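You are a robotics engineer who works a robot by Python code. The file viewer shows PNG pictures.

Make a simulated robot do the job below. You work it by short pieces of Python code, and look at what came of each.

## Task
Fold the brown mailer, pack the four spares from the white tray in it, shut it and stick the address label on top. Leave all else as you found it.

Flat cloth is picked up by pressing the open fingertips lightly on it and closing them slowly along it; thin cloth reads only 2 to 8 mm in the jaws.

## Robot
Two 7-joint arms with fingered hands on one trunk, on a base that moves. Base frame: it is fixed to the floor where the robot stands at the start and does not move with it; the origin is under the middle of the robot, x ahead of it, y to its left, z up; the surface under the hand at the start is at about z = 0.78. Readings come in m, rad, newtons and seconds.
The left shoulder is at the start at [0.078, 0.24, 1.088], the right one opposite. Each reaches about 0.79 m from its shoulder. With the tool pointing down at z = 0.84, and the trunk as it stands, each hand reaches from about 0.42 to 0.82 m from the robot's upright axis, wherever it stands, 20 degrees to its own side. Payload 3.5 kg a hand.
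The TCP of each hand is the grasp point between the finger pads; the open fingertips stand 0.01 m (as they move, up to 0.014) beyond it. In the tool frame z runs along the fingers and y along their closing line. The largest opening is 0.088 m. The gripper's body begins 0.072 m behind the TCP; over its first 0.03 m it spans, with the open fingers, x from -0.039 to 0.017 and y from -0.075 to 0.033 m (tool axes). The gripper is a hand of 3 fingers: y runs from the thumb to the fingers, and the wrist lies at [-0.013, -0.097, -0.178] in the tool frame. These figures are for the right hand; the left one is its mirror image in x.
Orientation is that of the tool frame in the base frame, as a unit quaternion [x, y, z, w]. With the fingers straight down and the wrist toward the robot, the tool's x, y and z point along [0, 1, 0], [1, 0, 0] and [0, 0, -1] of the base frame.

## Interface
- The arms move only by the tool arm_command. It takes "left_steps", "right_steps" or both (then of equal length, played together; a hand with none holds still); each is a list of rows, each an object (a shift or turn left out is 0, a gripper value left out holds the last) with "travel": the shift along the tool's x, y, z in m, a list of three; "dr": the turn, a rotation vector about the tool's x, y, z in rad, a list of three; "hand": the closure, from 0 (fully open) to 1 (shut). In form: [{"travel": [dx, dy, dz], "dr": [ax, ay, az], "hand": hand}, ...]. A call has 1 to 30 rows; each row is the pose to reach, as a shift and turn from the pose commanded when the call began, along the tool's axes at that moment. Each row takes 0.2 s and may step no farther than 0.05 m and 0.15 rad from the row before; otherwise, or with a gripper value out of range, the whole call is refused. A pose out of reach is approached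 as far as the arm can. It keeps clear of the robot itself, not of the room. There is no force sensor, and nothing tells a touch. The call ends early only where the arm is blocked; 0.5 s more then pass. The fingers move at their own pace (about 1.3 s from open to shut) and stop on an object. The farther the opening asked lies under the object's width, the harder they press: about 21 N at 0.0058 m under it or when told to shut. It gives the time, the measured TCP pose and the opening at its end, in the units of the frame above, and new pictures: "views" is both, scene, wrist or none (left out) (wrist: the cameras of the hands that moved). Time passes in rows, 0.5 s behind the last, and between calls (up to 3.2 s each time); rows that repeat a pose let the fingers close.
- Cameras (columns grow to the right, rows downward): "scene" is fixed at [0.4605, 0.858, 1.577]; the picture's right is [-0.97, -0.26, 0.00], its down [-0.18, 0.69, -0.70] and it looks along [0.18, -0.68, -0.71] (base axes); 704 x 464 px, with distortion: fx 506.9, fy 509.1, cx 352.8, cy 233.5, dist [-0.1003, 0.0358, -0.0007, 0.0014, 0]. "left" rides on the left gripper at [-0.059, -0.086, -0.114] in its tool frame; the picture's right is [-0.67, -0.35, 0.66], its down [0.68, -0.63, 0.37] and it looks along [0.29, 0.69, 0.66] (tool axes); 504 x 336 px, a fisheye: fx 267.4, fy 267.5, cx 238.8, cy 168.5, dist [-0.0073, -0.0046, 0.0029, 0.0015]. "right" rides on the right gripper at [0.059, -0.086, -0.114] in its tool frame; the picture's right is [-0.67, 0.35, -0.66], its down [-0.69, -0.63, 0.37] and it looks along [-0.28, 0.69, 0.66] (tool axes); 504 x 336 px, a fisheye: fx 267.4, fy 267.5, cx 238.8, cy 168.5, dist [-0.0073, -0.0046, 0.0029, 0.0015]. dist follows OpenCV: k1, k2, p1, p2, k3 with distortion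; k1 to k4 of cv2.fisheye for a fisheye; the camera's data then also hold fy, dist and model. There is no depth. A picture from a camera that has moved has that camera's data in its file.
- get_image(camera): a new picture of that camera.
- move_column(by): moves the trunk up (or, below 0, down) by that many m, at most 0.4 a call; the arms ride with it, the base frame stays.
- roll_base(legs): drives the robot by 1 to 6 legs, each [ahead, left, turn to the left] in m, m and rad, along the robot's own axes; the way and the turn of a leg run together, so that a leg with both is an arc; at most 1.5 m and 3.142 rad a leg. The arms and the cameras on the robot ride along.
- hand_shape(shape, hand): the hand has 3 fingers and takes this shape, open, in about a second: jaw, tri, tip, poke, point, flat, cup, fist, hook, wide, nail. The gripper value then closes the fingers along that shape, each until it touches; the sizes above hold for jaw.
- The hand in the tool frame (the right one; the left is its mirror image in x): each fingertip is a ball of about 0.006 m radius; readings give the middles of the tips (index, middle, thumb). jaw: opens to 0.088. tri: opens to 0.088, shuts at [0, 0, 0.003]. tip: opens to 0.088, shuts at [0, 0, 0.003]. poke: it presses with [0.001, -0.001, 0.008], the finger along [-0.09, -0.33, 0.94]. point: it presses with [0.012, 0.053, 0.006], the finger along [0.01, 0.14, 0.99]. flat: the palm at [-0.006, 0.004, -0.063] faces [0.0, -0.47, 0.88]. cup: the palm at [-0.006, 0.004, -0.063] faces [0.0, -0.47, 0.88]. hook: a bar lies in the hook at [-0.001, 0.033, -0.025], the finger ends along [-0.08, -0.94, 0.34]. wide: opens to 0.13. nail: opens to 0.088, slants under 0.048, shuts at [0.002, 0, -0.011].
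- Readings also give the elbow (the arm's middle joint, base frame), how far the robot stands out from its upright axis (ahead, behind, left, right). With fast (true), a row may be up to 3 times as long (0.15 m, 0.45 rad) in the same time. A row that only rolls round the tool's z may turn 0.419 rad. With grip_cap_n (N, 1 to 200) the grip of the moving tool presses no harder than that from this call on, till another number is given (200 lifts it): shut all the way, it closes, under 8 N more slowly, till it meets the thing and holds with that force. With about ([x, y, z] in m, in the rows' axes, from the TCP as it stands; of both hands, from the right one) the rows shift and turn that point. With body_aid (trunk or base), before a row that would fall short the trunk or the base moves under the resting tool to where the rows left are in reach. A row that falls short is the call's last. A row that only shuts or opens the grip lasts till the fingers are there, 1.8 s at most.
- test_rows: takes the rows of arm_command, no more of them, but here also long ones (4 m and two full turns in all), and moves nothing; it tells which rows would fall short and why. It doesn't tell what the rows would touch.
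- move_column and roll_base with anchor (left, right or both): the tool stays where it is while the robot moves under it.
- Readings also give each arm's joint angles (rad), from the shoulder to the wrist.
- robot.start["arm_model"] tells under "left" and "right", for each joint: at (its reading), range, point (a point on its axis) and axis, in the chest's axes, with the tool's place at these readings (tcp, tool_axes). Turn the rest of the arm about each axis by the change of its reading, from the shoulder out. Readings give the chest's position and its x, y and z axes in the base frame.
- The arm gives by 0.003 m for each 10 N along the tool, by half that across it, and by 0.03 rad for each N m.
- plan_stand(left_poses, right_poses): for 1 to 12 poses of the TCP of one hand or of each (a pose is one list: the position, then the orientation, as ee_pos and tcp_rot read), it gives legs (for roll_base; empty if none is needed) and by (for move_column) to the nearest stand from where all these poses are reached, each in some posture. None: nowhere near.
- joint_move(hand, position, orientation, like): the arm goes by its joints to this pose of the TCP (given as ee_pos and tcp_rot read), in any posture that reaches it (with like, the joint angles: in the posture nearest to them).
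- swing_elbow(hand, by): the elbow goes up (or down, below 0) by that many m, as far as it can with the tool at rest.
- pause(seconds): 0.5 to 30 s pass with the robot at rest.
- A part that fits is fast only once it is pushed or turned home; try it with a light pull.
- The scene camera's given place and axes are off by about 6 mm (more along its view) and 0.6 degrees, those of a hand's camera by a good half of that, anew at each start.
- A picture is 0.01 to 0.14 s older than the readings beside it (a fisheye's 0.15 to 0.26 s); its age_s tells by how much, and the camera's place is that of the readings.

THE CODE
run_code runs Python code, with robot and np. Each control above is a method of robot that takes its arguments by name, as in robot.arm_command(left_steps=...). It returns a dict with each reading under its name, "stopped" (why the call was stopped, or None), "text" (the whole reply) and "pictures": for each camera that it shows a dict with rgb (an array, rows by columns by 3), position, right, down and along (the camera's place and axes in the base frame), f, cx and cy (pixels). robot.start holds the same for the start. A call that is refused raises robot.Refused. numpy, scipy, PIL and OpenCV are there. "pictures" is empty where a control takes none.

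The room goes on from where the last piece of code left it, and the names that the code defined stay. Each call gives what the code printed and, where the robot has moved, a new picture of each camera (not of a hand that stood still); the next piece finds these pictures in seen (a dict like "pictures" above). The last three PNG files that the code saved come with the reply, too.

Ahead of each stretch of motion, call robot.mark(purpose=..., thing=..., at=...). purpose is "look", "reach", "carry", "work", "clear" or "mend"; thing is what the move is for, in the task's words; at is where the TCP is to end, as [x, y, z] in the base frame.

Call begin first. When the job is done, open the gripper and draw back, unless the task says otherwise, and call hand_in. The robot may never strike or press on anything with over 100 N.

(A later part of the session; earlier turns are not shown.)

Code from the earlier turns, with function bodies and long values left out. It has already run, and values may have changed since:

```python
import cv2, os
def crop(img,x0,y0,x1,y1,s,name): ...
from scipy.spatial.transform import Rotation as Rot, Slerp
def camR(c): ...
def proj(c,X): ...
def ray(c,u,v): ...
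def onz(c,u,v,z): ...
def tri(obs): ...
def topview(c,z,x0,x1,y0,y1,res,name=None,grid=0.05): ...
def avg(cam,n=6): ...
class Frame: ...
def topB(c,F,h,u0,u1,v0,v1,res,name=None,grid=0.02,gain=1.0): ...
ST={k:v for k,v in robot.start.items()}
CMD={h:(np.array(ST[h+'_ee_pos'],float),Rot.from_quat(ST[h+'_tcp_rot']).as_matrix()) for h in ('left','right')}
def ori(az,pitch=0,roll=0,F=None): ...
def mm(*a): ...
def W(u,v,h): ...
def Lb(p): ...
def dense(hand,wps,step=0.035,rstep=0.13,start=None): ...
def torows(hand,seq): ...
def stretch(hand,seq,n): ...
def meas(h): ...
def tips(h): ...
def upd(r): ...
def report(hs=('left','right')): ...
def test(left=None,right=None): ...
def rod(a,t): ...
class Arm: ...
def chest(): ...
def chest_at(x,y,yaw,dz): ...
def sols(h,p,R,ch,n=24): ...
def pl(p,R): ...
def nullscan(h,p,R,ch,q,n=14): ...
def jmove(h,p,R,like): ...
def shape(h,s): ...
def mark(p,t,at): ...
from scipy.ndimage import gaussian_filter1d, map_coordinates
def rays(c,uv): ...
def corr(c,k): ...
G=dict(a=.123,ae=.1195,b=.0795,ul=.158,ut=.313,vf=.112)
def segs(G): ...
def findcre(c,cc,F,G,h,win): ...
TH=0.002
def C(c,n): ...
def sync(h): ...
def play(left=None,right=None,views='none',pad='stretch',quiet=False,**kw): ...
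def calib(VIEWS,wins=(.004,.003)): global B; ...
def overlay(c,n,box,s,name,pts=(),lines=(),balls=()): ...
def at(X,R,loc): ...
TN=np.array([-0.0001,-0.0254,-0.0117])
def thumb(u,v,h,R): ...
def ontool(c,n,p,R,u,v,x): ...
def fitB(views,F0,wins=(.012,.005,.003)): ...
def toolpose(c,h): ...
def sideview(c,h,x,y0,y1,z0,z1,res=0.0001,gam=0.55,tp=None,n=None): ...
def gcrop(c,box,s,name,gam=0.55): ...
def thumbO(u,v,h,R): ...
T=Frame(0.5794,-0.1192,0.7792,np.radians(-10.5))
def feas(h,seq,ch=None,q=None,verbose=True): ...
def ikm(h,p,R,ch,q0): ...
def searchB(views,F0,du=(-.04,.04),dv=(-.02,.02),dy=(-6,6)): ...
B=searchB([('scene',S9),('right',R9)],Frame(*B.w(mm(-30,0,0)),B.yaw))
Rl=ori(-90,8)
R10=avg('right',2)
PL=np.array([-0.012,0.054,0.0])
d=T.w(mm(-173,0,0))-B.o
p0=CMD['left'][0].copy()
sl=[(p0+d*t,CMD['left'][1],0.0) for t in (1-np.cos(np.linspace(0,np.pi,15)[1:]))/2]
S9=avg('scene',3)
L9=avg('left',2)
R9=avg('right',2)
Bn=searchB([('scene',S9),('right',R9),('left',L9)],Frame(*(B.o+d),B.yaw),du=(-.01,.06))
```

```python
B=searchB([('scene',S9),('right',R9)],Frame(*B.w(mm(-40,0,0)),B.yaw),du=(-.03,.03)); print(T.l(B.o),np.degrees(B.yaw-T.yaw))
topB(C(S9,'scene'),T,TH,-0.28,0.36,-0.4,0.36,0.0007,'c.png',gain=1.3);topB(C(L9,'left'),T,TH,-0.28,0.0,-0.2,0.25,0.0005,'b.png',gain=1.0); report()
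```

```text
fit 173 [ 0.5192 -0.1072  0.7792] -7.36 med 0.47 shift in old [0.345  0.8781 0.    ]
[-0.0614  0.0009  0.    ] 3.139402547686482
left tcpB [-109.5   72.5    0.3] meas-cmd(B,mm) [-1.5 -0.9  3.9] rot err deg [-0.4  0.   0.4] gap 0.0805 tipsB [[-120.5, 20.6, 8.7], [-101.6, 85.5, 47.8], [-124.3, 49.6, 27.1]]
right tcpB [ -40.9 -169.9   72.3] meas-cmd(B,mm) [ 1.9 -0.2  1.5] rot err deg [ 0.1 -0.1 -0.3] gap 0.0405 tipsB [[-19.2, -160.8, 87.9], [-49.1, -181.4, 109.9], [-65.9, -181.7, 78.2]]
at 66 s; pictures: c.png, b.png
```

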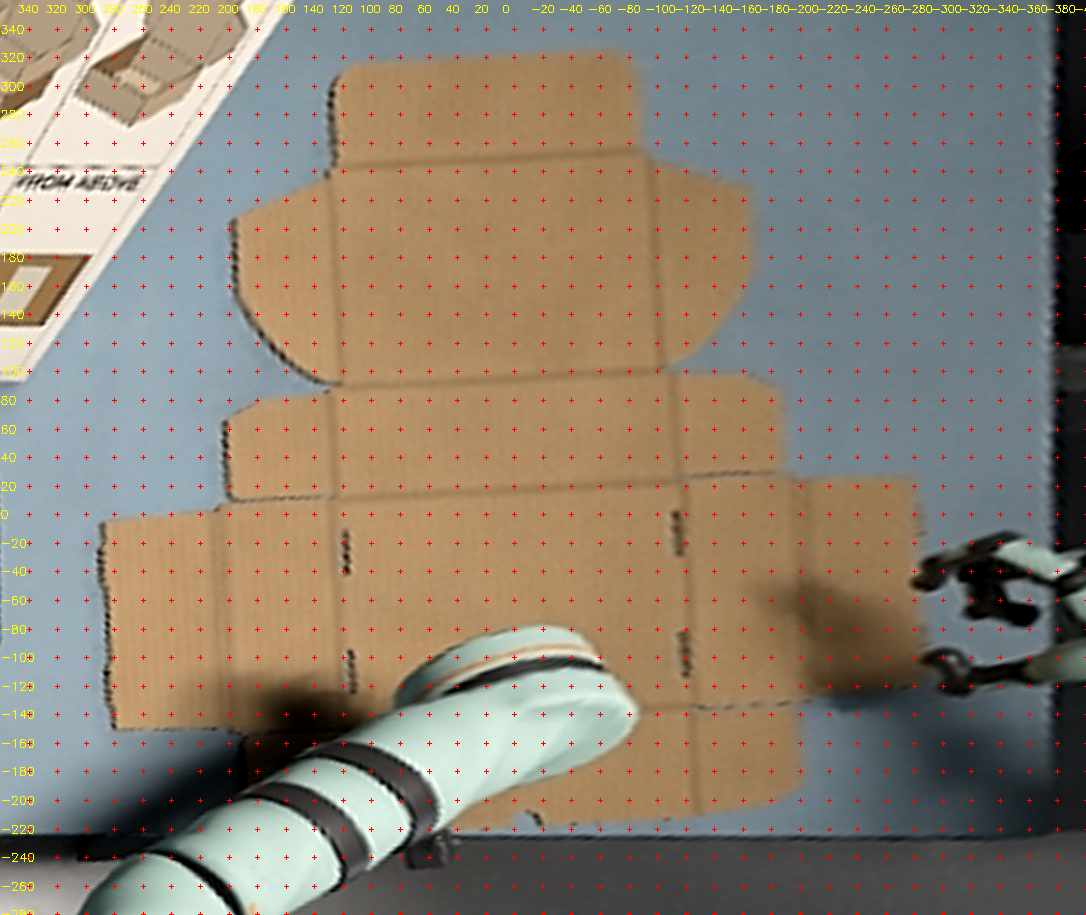

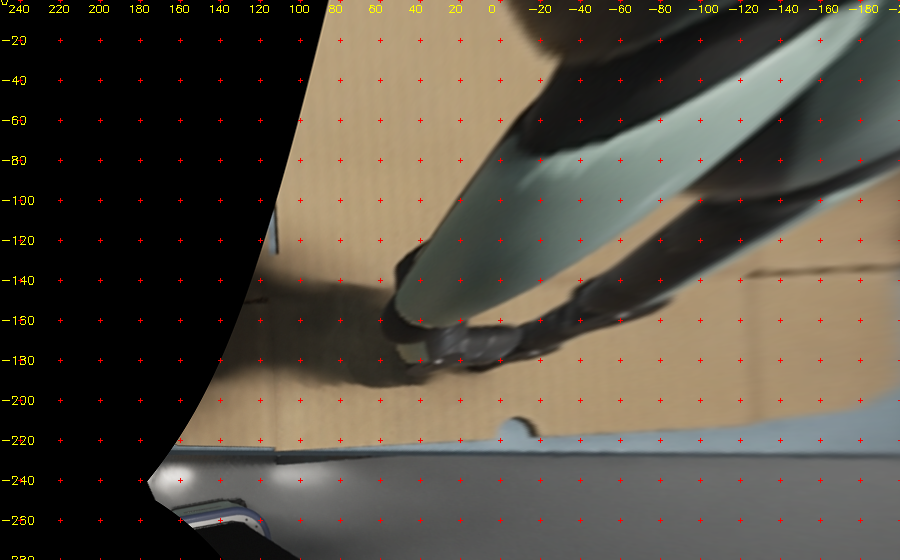

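```python
Rl=ori(-45,8,F=T); Rr=ori(70,12,F=T)
l0=T.l(W(77,222,0))*1000; r0=T.l(W(77,-228,0))*1000; print(l0,r0)
def TW(u,v,h): return T.w(mm(u,v,h))
sl=dense('left',[(CMD['left'][0]+[0,0,0.025],None,0),(at(TW(l0[0]+14,l0[1],30),Rl,PL),Rl,0,0.04),(at(TW(l0[0]+13,l0[1],3.4),Rl,PL),Rl,0,0.009)])
sr=dense('right',[(at(TW(r0[0]+15,r0[1],30),Rr,TN),Rr,None,0.03),(at(TW(r0[0]+14,r0[1],4.6),Rr,TN),Rr,None,0.009)])
sr=stretch('right',sr[:-3],len(sl)-3)+sr[-3:]
pl_=[(at(TW(l0[0]+13+(-86-l0[0]-13)*t,l0[1],3.4),Rl,PL),Rl,0) for t in np.linspace(0,1,13)[1:]]
pr_=[(at(TW(r0[0]+14+(-86-r0[0]-14)*t,r0[1],4.6),Rr,TN),Rr,0.55) for t in np.linspace(0,1,13)[1:]]
feas('left',sl+pl_); feas('right',sr+pr_); test(left=sl+pl_,right=sr+pr_)
mark('reach','rear edges of the brown mailer side walls',sl[-1][0])
r=play(left=sl,right=sr)
```

```text
[  3.3519 226.747    0.0312] [  27.9964 -222.5776    0.0312]
  err 0.0 mm margin (np.float64(0.69), np.int64(4)) q [ 0.62  0.87 -0.48  1.82  1.51 -1.13 -0.03] elbow [0.22 0.44 0.91]
  err 0.0 mm margin (np.float64(0.24), np.int64(4)) q [ 0.26  0.82  0.05  1.8   1.88 -1.44 -0.44] elbow [ 0.13 -0.46  0.88]
left_steps every row is in reach
left fingertips at the last pose, as now bent (base frame): [[0.535, 0.12, 0.783], [0.514, 0.185, 0.823], [0.516, 0.143, 0.801]]
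right_steps every row is in reach
right fingertips at the last pose, as now bent (base frame): [[0.478, -0.279, 0.794], [0.467, -0.312, 0.815], [0.452, -0.323, 0.784]]
EXTRA ["left joints allow a turn about the tool's z of: [1.047, -2.967]", "right joints allow a turn about the tool's z of: [0.524, -0.873]"]
left tcpB [ 63.3 269.4  -2.8] meas-cmd(B,mm) [0.1 0.3 1.3] rot err deg [-0.1 -0.5  0.2] gap 0.0 tipsB [[91.0, 222.0, 4.9], [60.3, 284.2, 44.7], [67.6, 242.4, 23.9]]
right tcpB [  99.7 -203.8    1.5] meas-cmd(B,mm) [-1.9 -0.2  3.1] rot err deg [ 0.3 -0.2  0.2] gap 0.0405 tipsB [[109.5, -182.5, 17.2], [101.4, -218.0, 39.1], [89.4, -229.5, 7.3]]
at 68 s; pictures: scene, right, left
```

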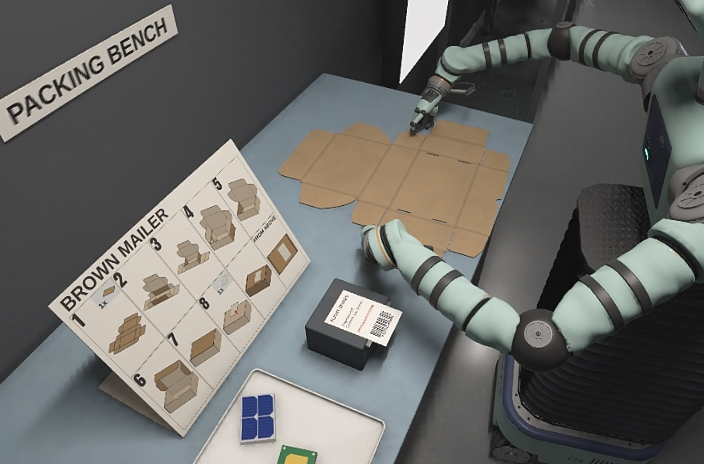

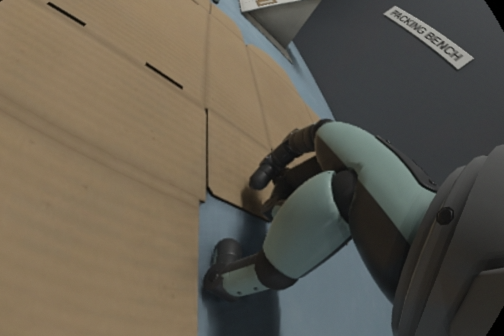

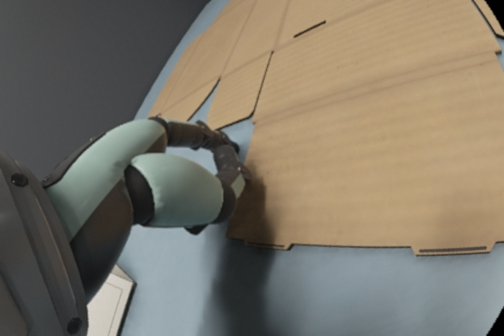

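```python
pl_=[(p-np.array([0,0,0.0012]),R,g) for p,R,g in pl_]
mark('carry','brown mailer, to the bench edge',pl_[-1][0])
r=play(left=pl_,right=pr_)
S9=avg('scene',3); L9=avg('left',2); R9=avg('right',2)
B=searchB([('scene',S9),('right',R9),('left',L9)],Frame(*TW(-168,0,0),T.yaw),du=(-.015,.03),dv=(-.015,.015)); print(T.l(B.o),np.degrees(B.yaw-T.yaw))
topB(C(S9,'scene'),T,TH,-0.38,0.26,-0.4,0.36,0.0007,'c.png',gain=1.3);
```

```text
EXTRA ["left joints allow a turn about the tool's z of: [4.189, -2.443]", "right joints allow a turn about the tool's z of: [0.175, -3.84]"]
left tcpB [-41.3 277.9  -2.6] meas-cmd(B,mm) [-2.4  3.1  2.7] rot err deg [-0.3 -0.6  0.3] gap 0.0 tipsB [[-15.8, 231.4, 5.2], [-44.5, 292.8, 44.9], [-37.1, 250.9, 24.2]]
right tcpB [ -28.  -196.2    0.7] meas-cmd(B,mm) [-1.8  0.4  2.3] rot err deg [-0.1 -0.2  0.2] gap 0.0412 tipsB [[-18.2, -174.8, 16.2], [-26.3, -210.1, 38.4], [-38.3, -221.9, 6.7]]
fit 175 [ 0.4133 -0.0833  0.7792] -10.69 med 0.25 shift in old [-0.9079  0.0236  0.    ]
[-0.1699  0.005   0.    ] -0.1910718735588726
at 71 s; pictures: scene, right, left, c.png
```

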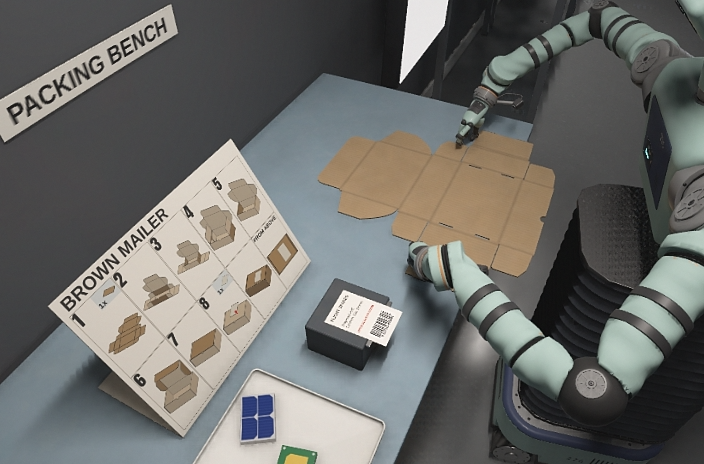

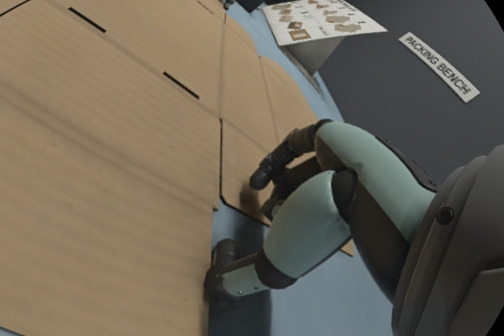

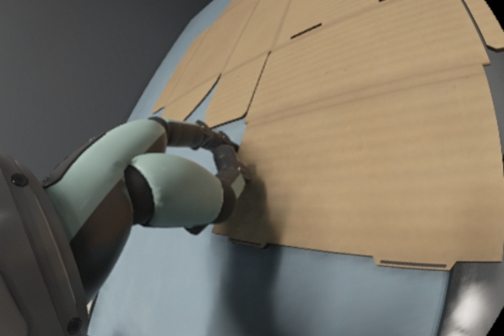

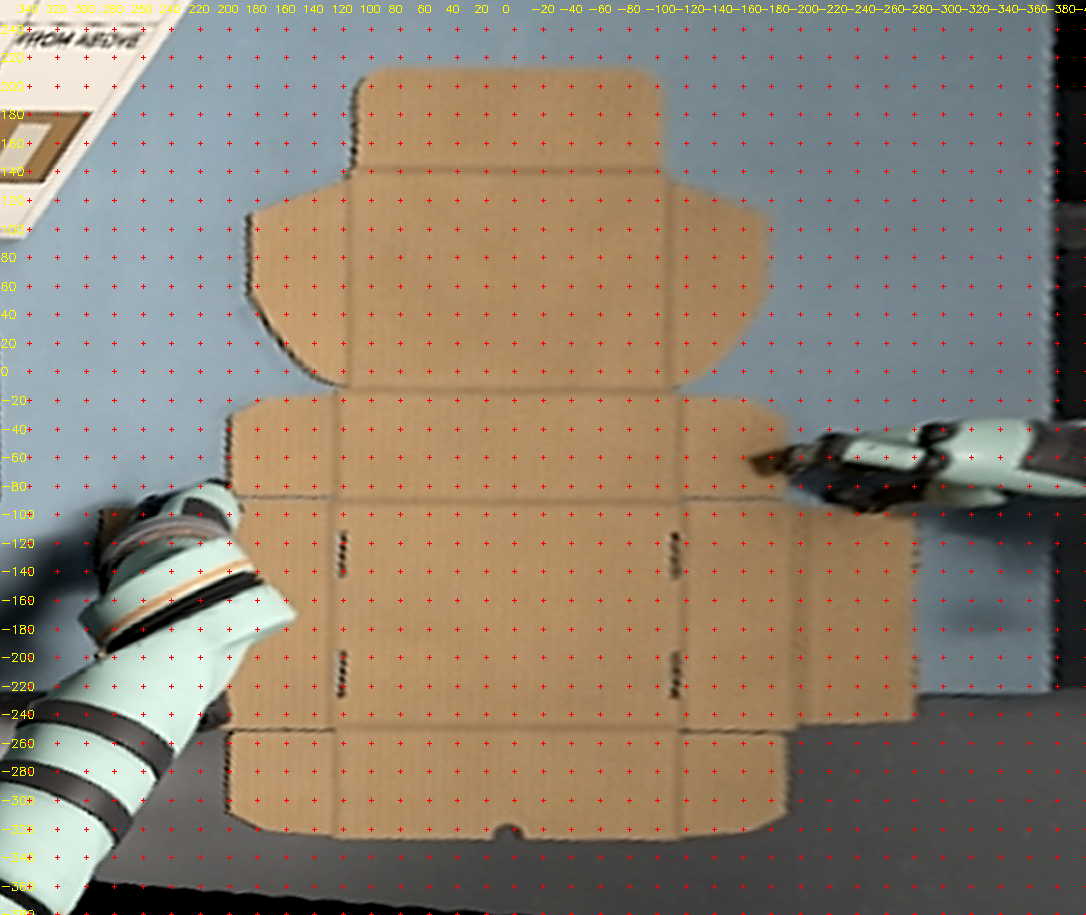

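```python
mark('clear','brown mailer',CMD['left'][0]+[0,0,0.04])
play(left=dense('left',[(CMD['left'][0]+T.R@mm(4,0,40),None,None,0.02)]),right=dense('right',[(CMD['right'][0]+T.R@mm(4,0,40),None,None,0.02)]),quiet=True)
def roll(legs,**kw):
    r=robot.roll_base(legs=legs,**kw); upd(r); print(r['stopped'],ST['robot x, y, heading'],[l for l in r['text'].split('\n') if not l.startswith(('clock','left_','right_','trunk travel','robot x','stands out','chest ','left joints','right joints'))]); return r
mark('reach','front wall of the brown mailer',W(0,15,40))
r=roll([[-0.063,0.0,-0.181]])
sync('left');sync('right'); report()
print(B.l([ST['robot x, y, heading'][0],ST['robot x, y, heading'][1],0.78]))
```

```text
EXTRA ["left joints allow a turn about the tool's z of: [4.189, -1.745]", "right joints allow a turn about the tool's z of: [0.175, -3.84]"]
None [-0.0647, 0.0072, -0.186] []
left tcpB [ 33.  173.   33.4] meas-cmd(B,mm) [0. 0. 0.] rot err deg [0. 0. 0.] gap 0.0 tipsB [[53.1, 123.1, 40.8], [32.3, 188.0, 81.0], [34.1, 145.7, 60.1]]
right tcpB [ -13.6 -298.2   38.4] meas-cmd(B,mm) [0. 0. 0.] rot err deg [0. 0. 0.] gap 0.041 tipsB [[-1.2, -278.2, 54.1], [-13.6, -312.4, 76.0], [-28.7, -323.1, 43.3]]
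[-0.4864  0.0003  0.0008]
at 75 s; pictures: scene, right, left
```

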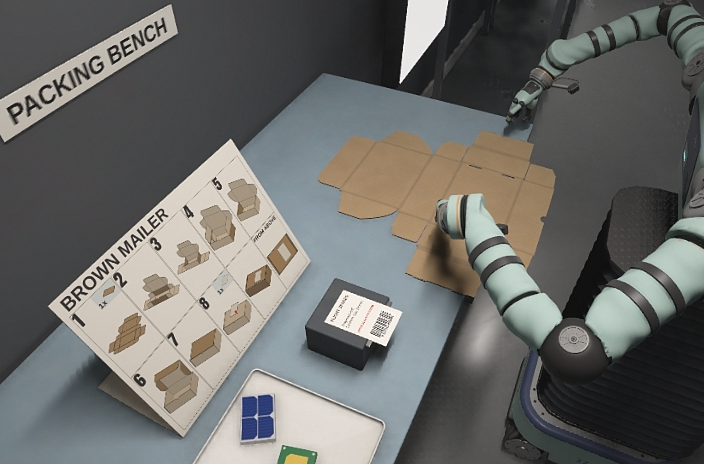

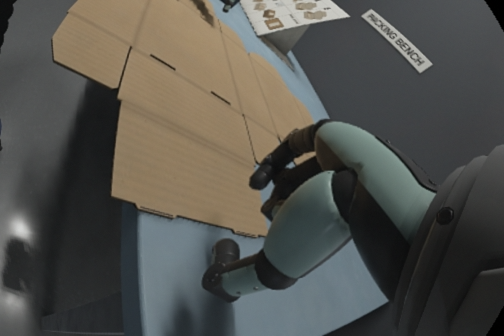

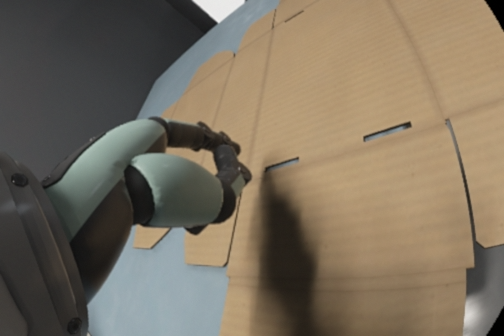

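```python
L10=avg('left',2); R10=avg('right',2); fitB([('left',L10)],B); fitB([('right',R10)],B)
def fw(th,r,v,off=7.0):
    a=np.radians(th); return W(-79.1-r*np.cos(a)-off*np.sin(a),v,1+r*np.sin(a)-off*np.cos(a))
Rl=ori(-90,8); Rr=ori(25,22)
sl=dense('left',[(at(W(0,15,20),Rl,PL),Rl,0,0.03),(at(W(0,15,3.3),Rl,PL),Rl,0,0.006)])
sr=dense('right',[(at(W(-130,-170,25),ori(40,18),TN),ori(40,18),None,0.04),(at(W(-172,-72,8),Rr,TN),Rr,None,0.035),(at(W(-169,-69,-10),Rr,TN),Rr,None,0.012),(at(W(-149,-60,-10),Rr,TN),Rr,None,0.01)])
sl=sl+[sl[-1]]*max(0,len(sr)-len(sl))
arc=[]
for th in range(5,116,10):
    R=ori(25,22-12*min(1,th/80)); arc.append((at(fw(th,69,-60),R,TN),R,0.55))
feas('left',sl); feas('right',sr); feas('right',sr+arc); test(left=sl,right=sr+arc)
```

```text
fit 43 [ 0.4124 -0.0817  0.7792] -11.11 med 0.67 shift in old [-1.172   1.4537  0.    ]
fit 41 [ 0.4115 -0.0842  0.7792] -10.7 med 0.45 shift in old [-1.594  -1.2001  0.    ]
  err 0.0 mm margin (np.float64(0.67), np.int64(4)) q [ 0.86  0.64 -0.63  1.59  1.88 -1.42 -0.46] elbow [0.29 0.32 0.91]
  err 14.7 mm margin (np.float64(0.0), np.int64(4)) q [ 0.09  0.42 -0.77  2.4   0.08 -1.29  0.9 ] elbow [-0.06 -0.34  0.8 ]
  err 14.7 mm margin (np.float64(0.0), np.int64(4)) q [ 0.61  0.39 -0.56  2.26  0.83 -1.91  1.14] elbow [ 0.1  -0.35  0.83]
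left_steps every row is in reach
left fingertips at the last pose, as now bent (base frame): [[0.417, -0.068, 0.784], [0.448, -0.008, 0.824], [0.419, -0.038, 0.803]]
right_steps right hand would fall short: row 6, 7, 8, 9, 10 (row 6: joint 4 at its end (1 is at the shoulder); short by 0.019 m and 0.052 rad; another posture of the arm reaches the last pose; with body_aid the robot looks for a place from which the rows are in reach)
right fingertips at the last pose, as now bent (base frame): [[0.397, -0.12, 0.854], [0.366, -0.135, 0.877], [0.346, -0.131, 0.845]]
at 75 s; pictures: scene
```

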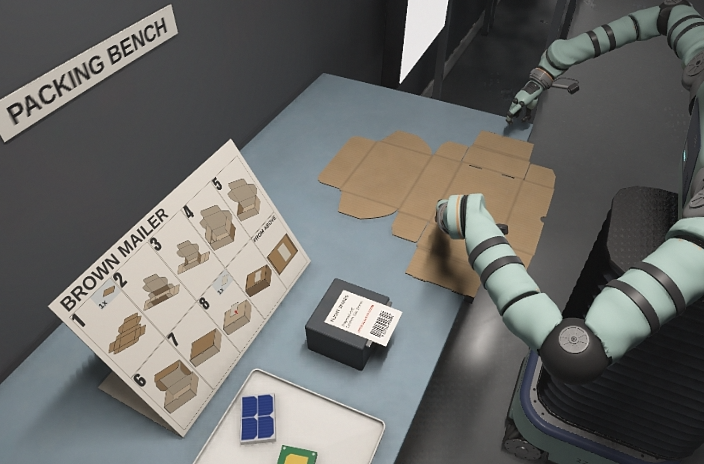

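```python
ch=chest(); q0=np.array([0.3,0.6,-0.7,2.3,0.5,-1.6,1.2])
for v in(-70,-45,-20):
    print(v,[(az,pt,ikm('right',at(W(-169,v,6),ori(az,pt),TN),ori(az,pt),ch,q0)) for az in(0,15,30) for pt in(20,35)])
Rr=ori(10,22)
sr=dense('right',[(at(W(-60,-170,20),ori(35,16),TN),ori(35,16),None,0.04),(at(W(-115,-75,14),ori(15,18),TN),ori(15,18),None,0.04),(at(W(-166,-47,11),Rr,TN),Rr,None,0.03),(at(W(-167,-47,-10),Rr,TN),Rr,None,0.012),(at(W(-148,-45,-10),Rr,TN),Rr,None,0.01)])
arc=[]
for th in range(5,116,10):
    R=ori(10,22-12*min(1,th/80)); arc.append((at(fw(th,69,-45),R,TN),R,0.55))
feas('right',sr); feas('right',sr+arc); test(right=sr+arc)
```

```text
-70 [(0, 20, '0.09(4)'), (0, 35, '0.15(4)'), (15, 20, '0.04(4)'), (15, 35, '0.08(4)'), (30, 20, '0.01(4)'), (30, 35, '0.05(4)')]
-45 [(0, 20, '0.15(4)'), (0, 35, '0.20(4)'), (15, 20, '0.09(4)'), (15, 35, '0.12(4)'), (30, 20, '0.05(4)'), (30, 35, '0.09(4)')]
-20 [(0, 20, '0.22(4)'), (0, 35, '0.27(4)'), (15, 20, '0.14(4)'), (15, 35, '0.18(4)'), (30, 20, '0.10(4)'), (30, 35, '0.13(4)')]
  err 0.0 mm margin (np.float64(0.09), np.int64(4)) q [ 0.11  0.28 -0.88  2.33 -0.16 -1.53  1.19] elbow [-0.06 -0.3   0.79]
  err 0.0 mm margin (np.float64(0.09), np.int64(4)) q [ 0.51  0.08 -0.53  2.22  0.53 -2.1   1.19] elbow [ 0.08 -0.26  0.8 ]
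right_steps every row is in reach
right fingertips at the last pose, as now bent (base frame): [[0.401, -0.118, 0.854], [0.368, -0.124, 0.877], [0.349, -0.116, 0.845]]
at 75 s; pictures: scene
```

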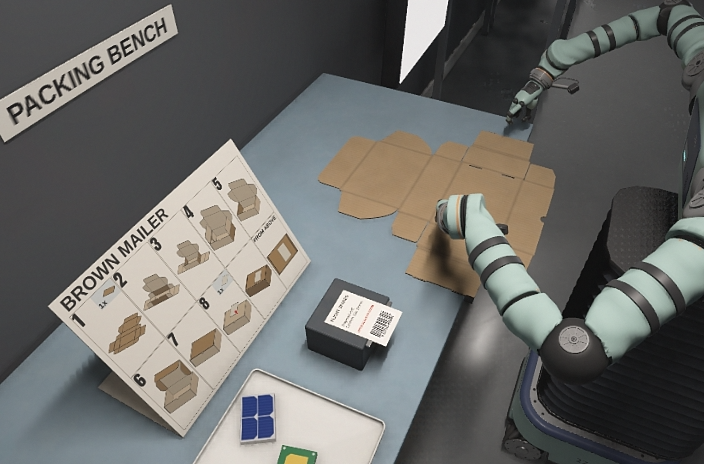

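```python
sr=dense('right',[(at(W(-60,-170,22),ori(35,16),TN),ori(35,16),None,0.04),(at(W(-115,-75,17),ori(15,18),TN),ori(15,18),None,0.04),(at(W(-168,-47,14),Rr,TN),Rr,None,0.03),(at(W(-168,-47,-10),Rr,TN),Rr,None,0.012),(at(W(-148,-45,-10),Rr,TN),Rr,None,0.01)])
sl=dense('left',[(at(W(0,18,20),Rl,PL),Rl,0,0.025),(at(W(0,18,3.3),Rl,PL),Rl,0,0.006)])
mark('reach','front wall of the brown mailer',sr[-1][0])
r=play(left=sl,right=sr,pad='hold'); print(ST['right_joint angles'],ST['right_elbow'],ST['left_fingertips'])
```

```text
EXTRA ["left joints allow a turn about the tool's z of: [3.665, -2.618]", "right joints allow a turn about the tool's z of: [0.873, -2.269]"]
left tcpB [11.3 70.4 -1.1] meas-cmd(B,mm) [-0.7 -1.1  3.1] rot err deg [-0.6 -0.2  0.1] gap 0.0 tipsB [[-0.7, 18.0, 6.7], [19.0, 83.6, 46.4], [-3.6, 47.6, 25.8]]
right tcpB [-119.5  -37.8   -9.3] meas-cmd(B,mm) [1.  2.2 2. ] rot err deg [-0.1 -0.1 -0.2] gap 0.0409 tipsB [[-100.1, -32.4, 10.4], [-136.6, -47.9, 25.7], [-148.7, -42.2, -9.4]]
[0.419, 0.489, -1.117, 2.356, 0.037, -1.843, 1.663] [0.0287, -0.3643, 0.815] [[-0.0121, 0.053, 0.0001], [0.0079, -0.0059, -0.0489], [-0.0148, 0.0266, -0.0232]]
at 78 s; pictures: scene, right, left
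```

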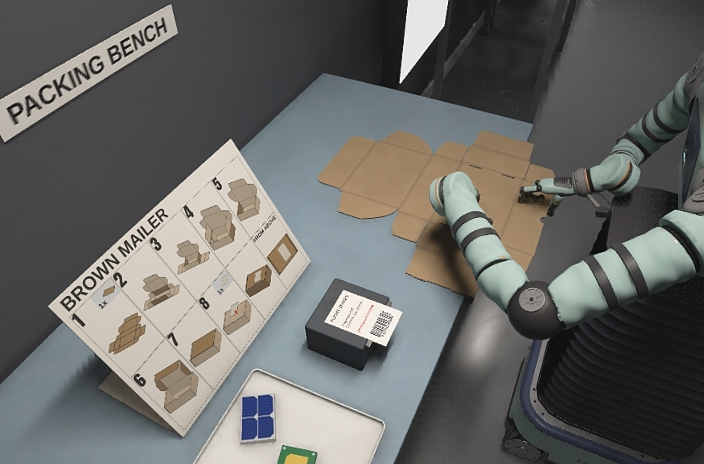

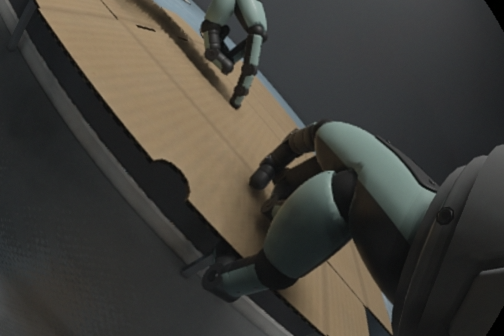

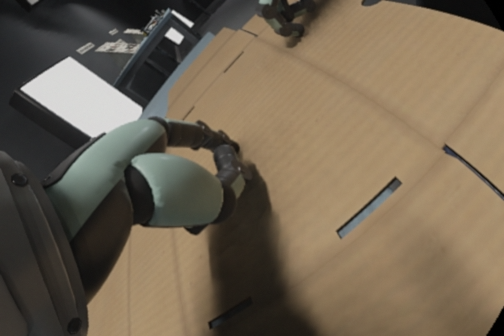

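```python
mark('work','front wall of the brown mailer',arc[-1][0])
sl=[(CMD['left'][0]-np.array([0,0,0.0015]),CMD['left'][1],0)]
r=play(left=sl,right=arc,pad='hold'); print(ST['right_fingertips'],ST['left_fingertips'])
```

```text
EXTRA ["left joints allow a turn about the tool's z of: [3.665, -2.618]", "right joints allow a turn about the tool's z of: [0.698, -5.585]"]
left tcpB [13.2 68.5 -2. ] meas-cmd(B,mm) [ 1.2 -2.9  3.7] rot err deg [-1.  -0.   0.4] gap 0.0803 tipsB [[3.1, 17.3, 6.4], [21.0, 82.1, 45.4], [-1.5, 45.8, 25.1]]
right tcpB [-30.2 -38.3  61.1] meas-cmd(B,mm) [-0.5  1.9  1.7] rot err deg [-0.  -0.2  0.2] gap 0.0407 tipsB [[-6.3, -32.5, 75.8], [-39.6, -47.2, 99.2], [-58.1, -40.8, 68.3]]
[[0.0014, 0.0267, -0.0102], [-0.0071, -0.004, -0.0394], [0.0024, -0.0262, -0.012]] [[-0.0105, 0.0518, -0.0003], [0.0079, -0.0059, -0.0489], [-0.0148, 0.0266, -0.0232]]
at 81 s; pictures: scene, right, left
```

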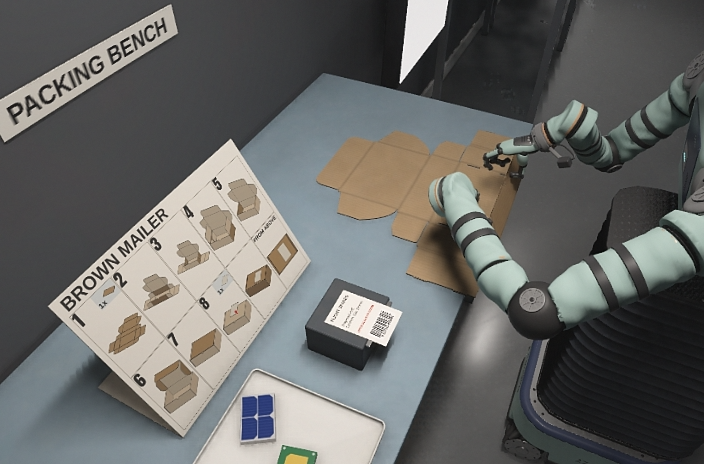

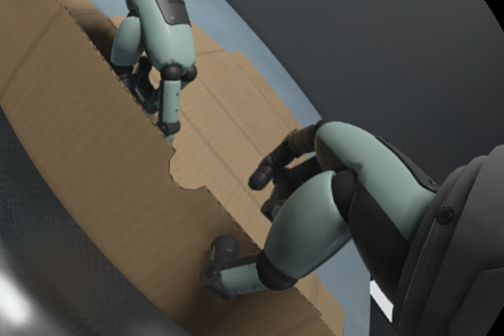

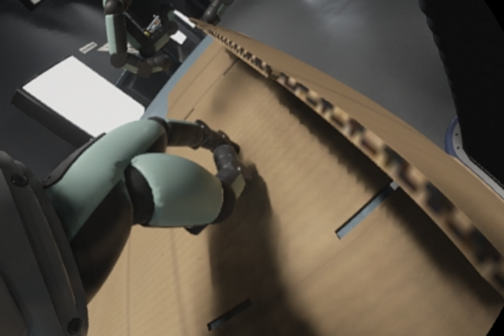

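```python
def rx(a): return Rot.from_euler('x',a,degrees=True).as_matrix()
def ry(a): return Rot.from_euler('y',a,degrees=True).as_matrix()
ANG=dict(f=0,b=0,lid=0,tuck=0,efl=0,efr=0,ebl=0,ebr=0,sl=0,sr=0,tl=0,tr=0,il=0,ir=0,fl=0,fr=0)
HZ=1.0
def boxmodel(A):
    """returns {panel:(polygon in box frame mm,(R,t))}; flat coords -> folded"""
    def hinge(T_,R,p):
        R0,t0=T_; p=np.array(p,float); return R0@R,R0@(p-R@p)+t0
    I=(np.eye(3),np.zeros(3)); o={}
    def add(n,T_,poly): o[n]=(np.c_[np.array(poly,float),np.full(len(poly),HZ)]@T_[0].T+T_[1],T_)
    add('base',I,[(-79,-123.5),(79,-123.5),(79,123.5),(-79,123.5)])
    Tf=hinge(I,ry(A['f']),(-79.1,0,HZ)); add('f',Tf,[(-79,-120),(-157,-120),(-157,-10),(-147,0),(-157,10),(-157,120),(-79,120)])
    Tb=hinge(I,ry(-A['b']),(79.1,0,HZ)); add('b',Tb,[(79,-120),(157,-120),(157,120),(79,120)])
    Tl=hinge(Tb,ry(-A['lid']),(156.8,0,HZ)); add('lid',Tl,[(157,-111.7),(311,-111.7),(311,111.7),(157,111.7)])
    add('tuck',hinge(Tl,ry(-A['tuck']),(311,0,HZ)),[(311,-108),(365,-106),(378,-102),(383,-92),(383,92),(378,102),(365,106),(311,108)])
    for s,k in((1,'l'),(-1,'r')):
        m=lambda P:[(a,s*b) for a,b in P]
        add('ef'+k,hinge(Tf,rx(s*A['ef'+k]),(0,s*120,HZ)),m([(-82,120),(-82,190),(-86,194),(-139,194),(-151,171),(-155,120)]))
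        add('eb'+k,hinge(Tb,rx(s*A['eb'+k]),(0,s*120,HZ)),m([(82,120),(82,190),(86,194),(139,194),(151,171),(155,120)]))
        Ts=hinge(I,rx(s*A['s'+k]),(0,s*123.5,HZ)); add('s'+k,Ts,m([(-79.5,123.5),(-79.5,200.5),(79.5,200.5),(79.5,123.5)]))
        Tt=hinge(Ts,rx(s*A['t'+k]),(0,s*200.5,HZ)); Ti=hinge(Tt,rx(s*A['i'+k]),(0,s*207.5,HZ))
        add('t'+k,Tt,m([(-77,200.5),(-77,207.5),(77,207.5),(77,200.5)]))
        add('i'+k,Ti,m([(-77,207.5),(-74,283),(-57,283),(-55,286.5),(-29,286.5),(-27,283),(27,283),(29,286.5),(55,286.5),(57,283),(74,283),(77,207.5)]))
        add('f'+k,hinge(Tl,rx(s*A['f'+k]),(0,s*111.7,HZ)),m([(159,111.7),(165,133),(178,151),(200,168),(226,181),(279,181),(304,111.7)]))
    return o
def show(c,n,name,A=None,only=None,box=None,s=None,F=None,balls=(),gam=1.0,pts=()):
    A=A or ANG; F=F or B; M=boxmodel(A); h,w=c['rgb'].shape[:2]
    if box is None: box=(0,0,w,h) if n!='scene' else (330,60,600,320)
    s=s or min(1150/(box[2]-box[0]),1000/(box[3]-box[1]))
    c=dict(c); c['rgb']=(255*(c['rgb']/255.)**gam).astype(np.uint8)
    overlay(c,n,box,s,name,lines=[F.w(np.r_[P,P[:1]]/1000) for k,(P,_) in M.items() if only is None or k in only],balls=balls,pts=pts)
mark('clear','front wall of the brown mailer',at(fw(65,69,-45),ori(10,12),TN))
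r=play(right=[(at(fw(th,69,-45),ori(10,12),TN),ori(10,12),0.55) for th in(103,90,77,65)])
Sx=avg('scene',2); Lx=avg('left',1); Rx=avg('right',1)
B=fitB([('scene',Sx)],B,wins=(.008,.004,.003))
ANG['f']=80
show(Sx,'scene','a.png'); show(Lx,'left','b.png',only=['f','efl','efr','base']); show(Rx,'right','c.png',only=['f','efl','efr','base'])
```

```text
EXTRA ["right joints allow a turn about the tool's z of: [0.524, -5.76]"]
right tcpB [-86.9 -37.2  56.1] meas-cmd(B,mm) [0.9 3.  1.7] rot err deg [-0.  -0.2 -0.2] gap 0.0411 tipsB [[-63.5, -31.7, 71.7], [-97.7, -46.2, 93.8], [-115.8, -38.5, 61.6]]
fit 85 [ 0.4153 -0.0837  0.7792] -9.92 med 0.25 shift in old [2.0408 0.0043 0.    ]
at 83 s; pictures: scene, right, left, a.png, b.png, c.png
```

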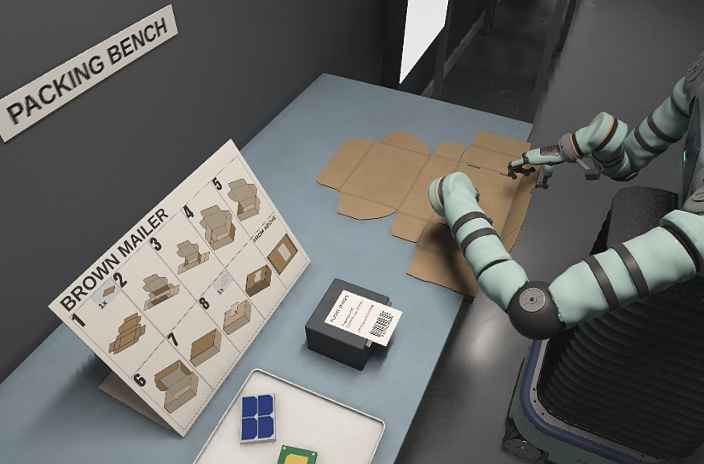

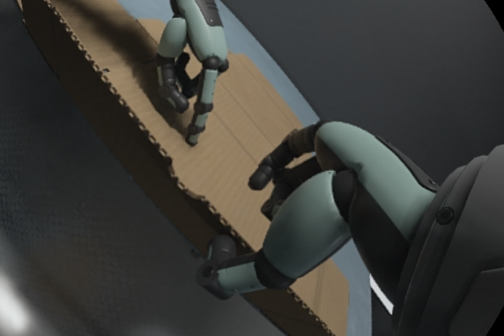

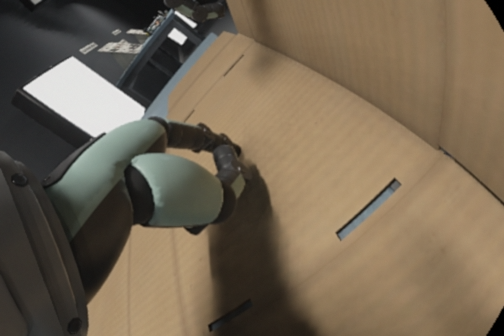

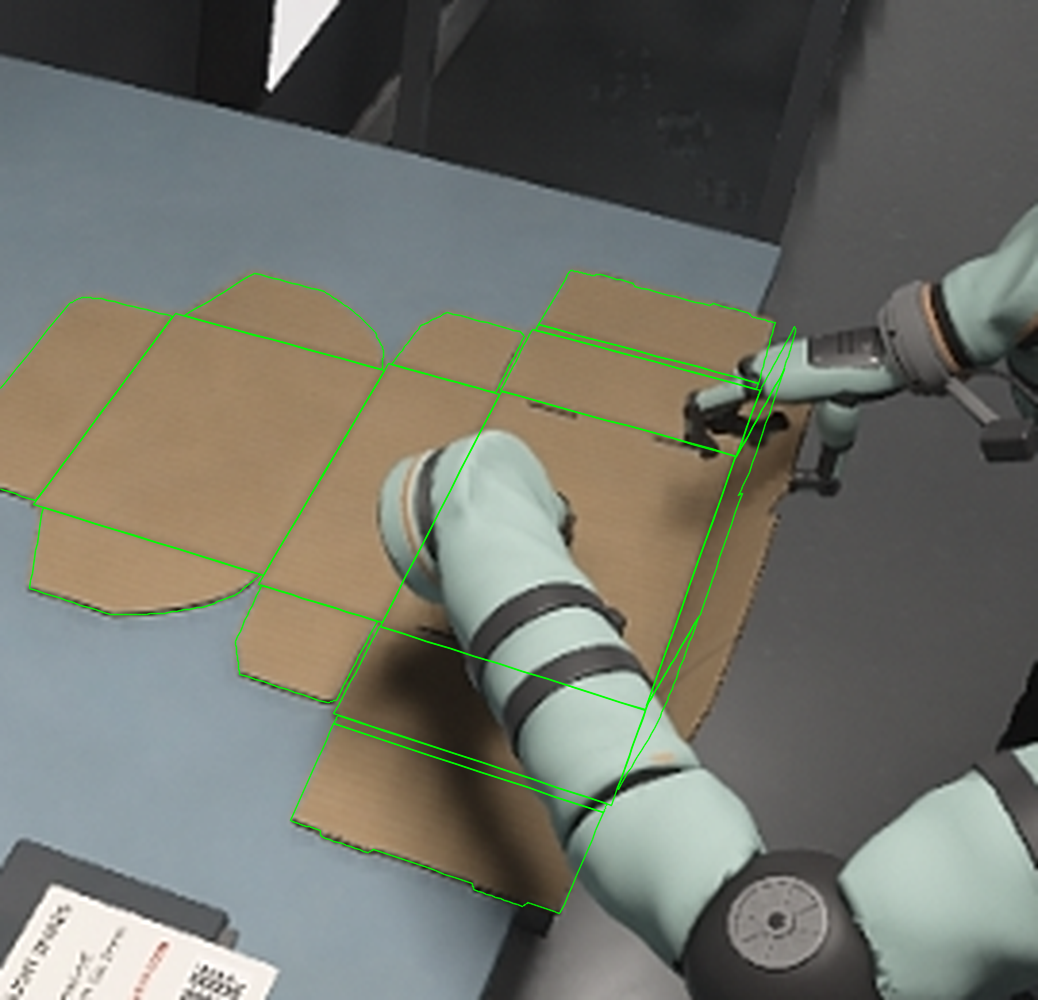

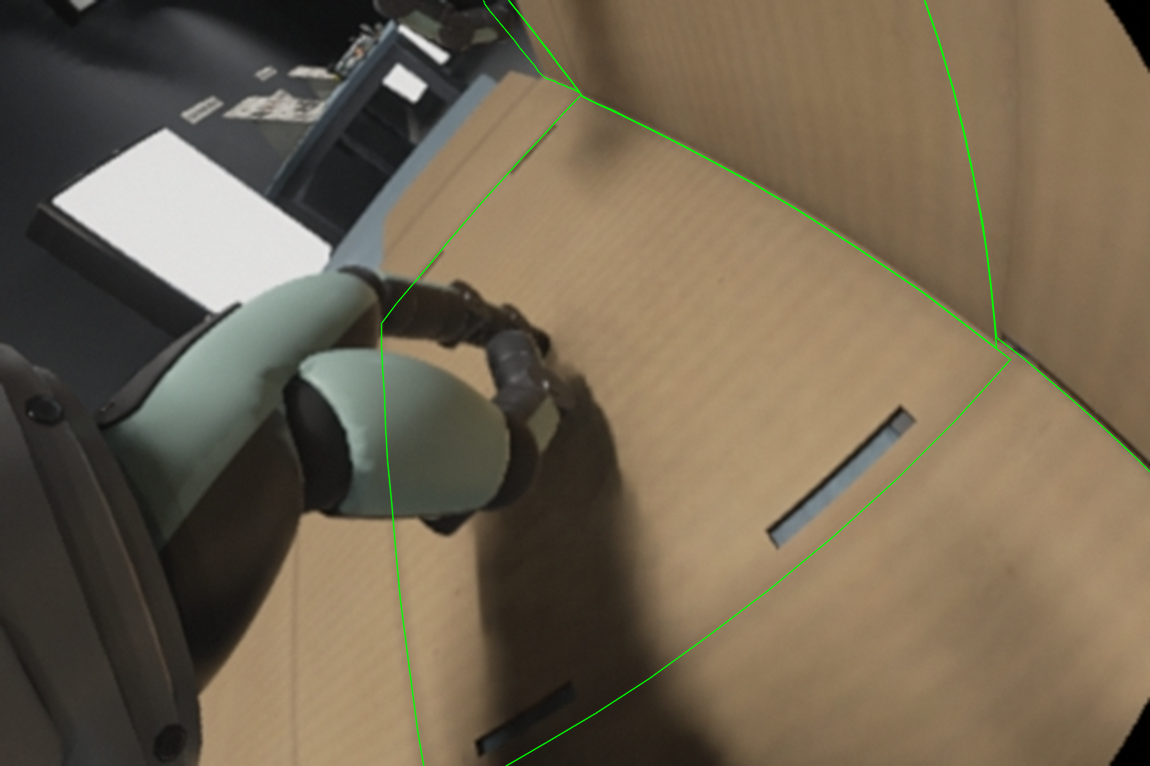

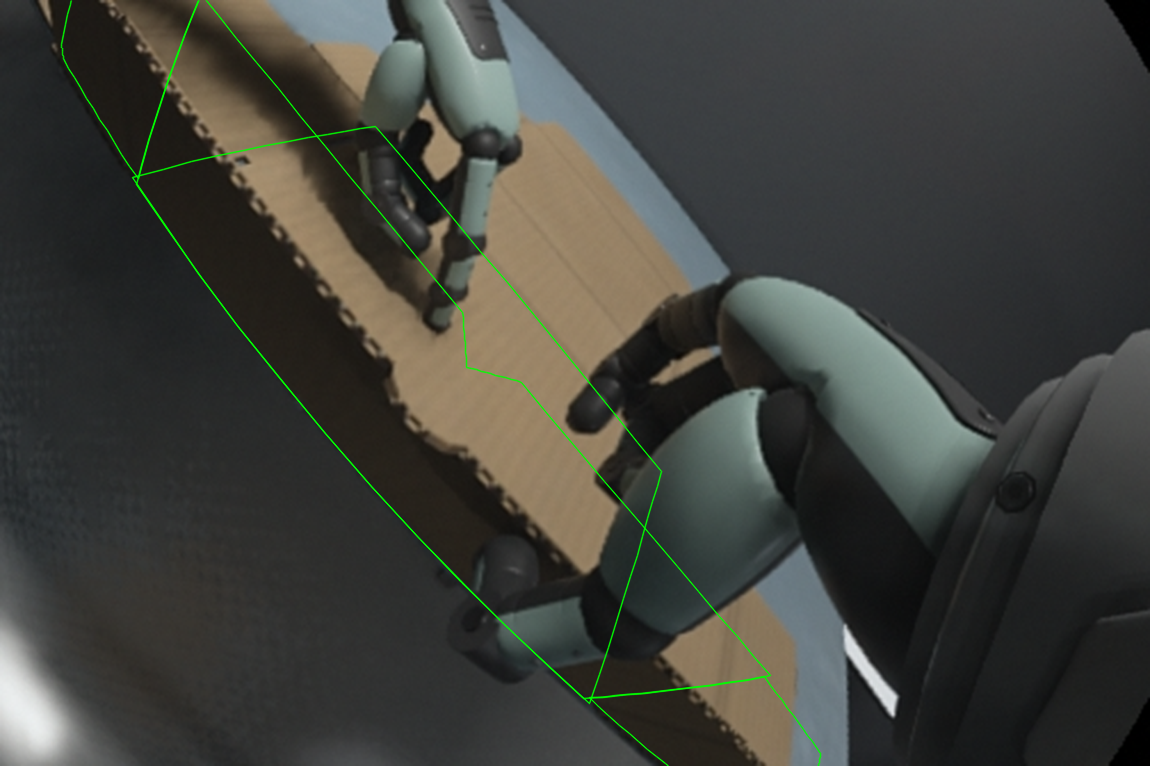

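```python
def scan(c,n,key,vals,A=None,panels=None,F=None):
    """edge strength of a panel's free outline against an angle"""
    A=dict(A or ANG); F=F or B; cc=C(c,n); g=cv2.GaussianBlur(np.log(c['rgb'].astype(np.float32)+8),(0,0),0.8)
    gx=cv2.Sobel(g,cv2.CV_32F,1,0)/8; gy=cv2.Sobel(g,cv2.CV_32F,0,1)/8; out=[]
    for a in vals:
        A[key]=a; M=boxmodel(A); sc=[]
        for k in panels or [key]:
            P=M[k][0]; Q=np.concatenate([np.linspace(p,q,max(2,int(np.linalg.norm(p-q)/3))) for p,q in zip(P[:-1],P[1:])]); uv=proj(cc,F.w(Q/1000))
            t=np.gradient(uv,axis=0); t/=np.linalg.norm(t,axis=1)[:,None]+1e-9
            e=np.sqrt(sum((map_coordinates(gx[...,i],[uv[:,1],uv[:,0]],order=1)*t[:,1]-map_coordinates(gy[...,i],[uv[:,1],uv[:,0]],order=1)*t[:,0])**2 for i in range(3)))
            sc.append(np.minimum(e,0.12))
        out.append(np.concatenate(sc).mean())
    out=np.array(out); i=np.argsort(-out)[:4]; return [(float(vals[k]),round(float(out[k]),3)) for k in i]
print(scan(Rx,'right','f',np.arange(30,100,1.)),scan(Sx,'scene','f',np.arange(30,100,1.)))
mark('clear','front wall of the brown mailer',at(fw(35,69,-45),ori(10,16),TN))
r=play(right=[(at(fw(th,69,-45),ori(10,pt),TN),ori(10,pt),0.55) for th,pt in((55,13),(45,15),(35,16))])
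Sx=avg('scene',2); Rx=avg('right',1)
print(scan(Rx,'right','f',np.arange(20,100,1.)),scan(Sx,'scene','f',np.arange(20,100,1.)))
```

```text
[(64.0, 0.082), (49.0, 0.079), (63.0, 0.079), (62.0, 0.074)] [(90.0, 0.1), (89.0, 0.098), (88.0, 0.096), (62.0, 0.096)]
EXTRA ["right joints allow a turn about the tool's z of: [0.698, -5.76]"]
right tcpB [-110.6  -38.    30.4] meas-cmd(B,mm) [ 1.9  2.1 -0.2] rot err deg [-0.1 -0.  -0. ] gap 0.0404 tipsB [[-88.3, -32.7, 47.6], [-123.8, -47.5, 67.2], [-139.2, -42.3, 35.4]]
[(37.0, 0.087), (29.0, 0.07), (36.0, 0.068), (34.0, 0.062)] [(88.0, 0.102), (89.0, 0.102), (90.0, 0.096), (50.0, 0.088)]
at 84 s; pictures: scene, right
```

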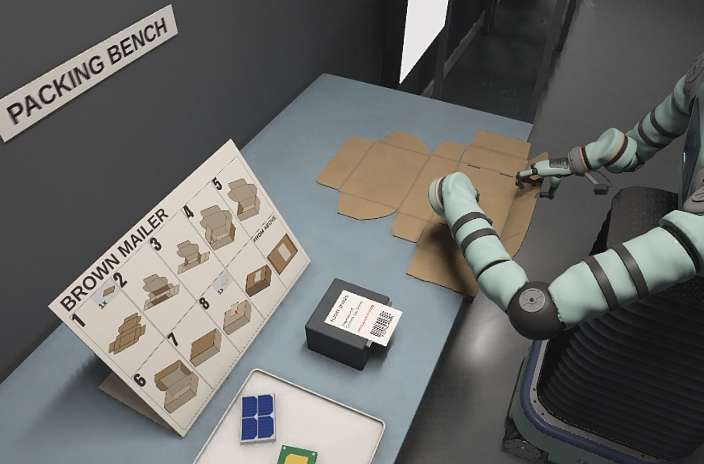

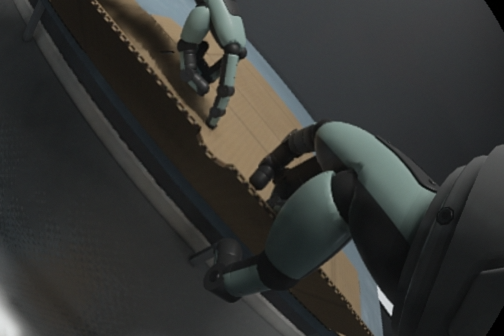

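```python
Rx=avg('right',3); Lx=avg('left',2); ANG['f']=37
print(scan(Rx,'right','f',np.arange(30,45,.5)))
show(Rx,'right','c.png',only=['f'],box=(120,130,340,320),gam=0.6,balls=tips('right')); show(Lx,'left','b.png',only=['f','efl','efr'],gam=0.8,balls=tips('right'))
p=Lb(tips('right')[2]); a=np.radians(37); print('thumb centre off the wall', -(p[0]+79.1)*np.sin(a)-(p[2]-1)*np.cos(a))
```

```text
[(37.0, 0.086), (36.5, 0.082), (37.5, 0.081), (36.0, 0.067)]
thumb centre off the wall 8.696021345811221
at 84 s; pictures: c.png, b.png
```

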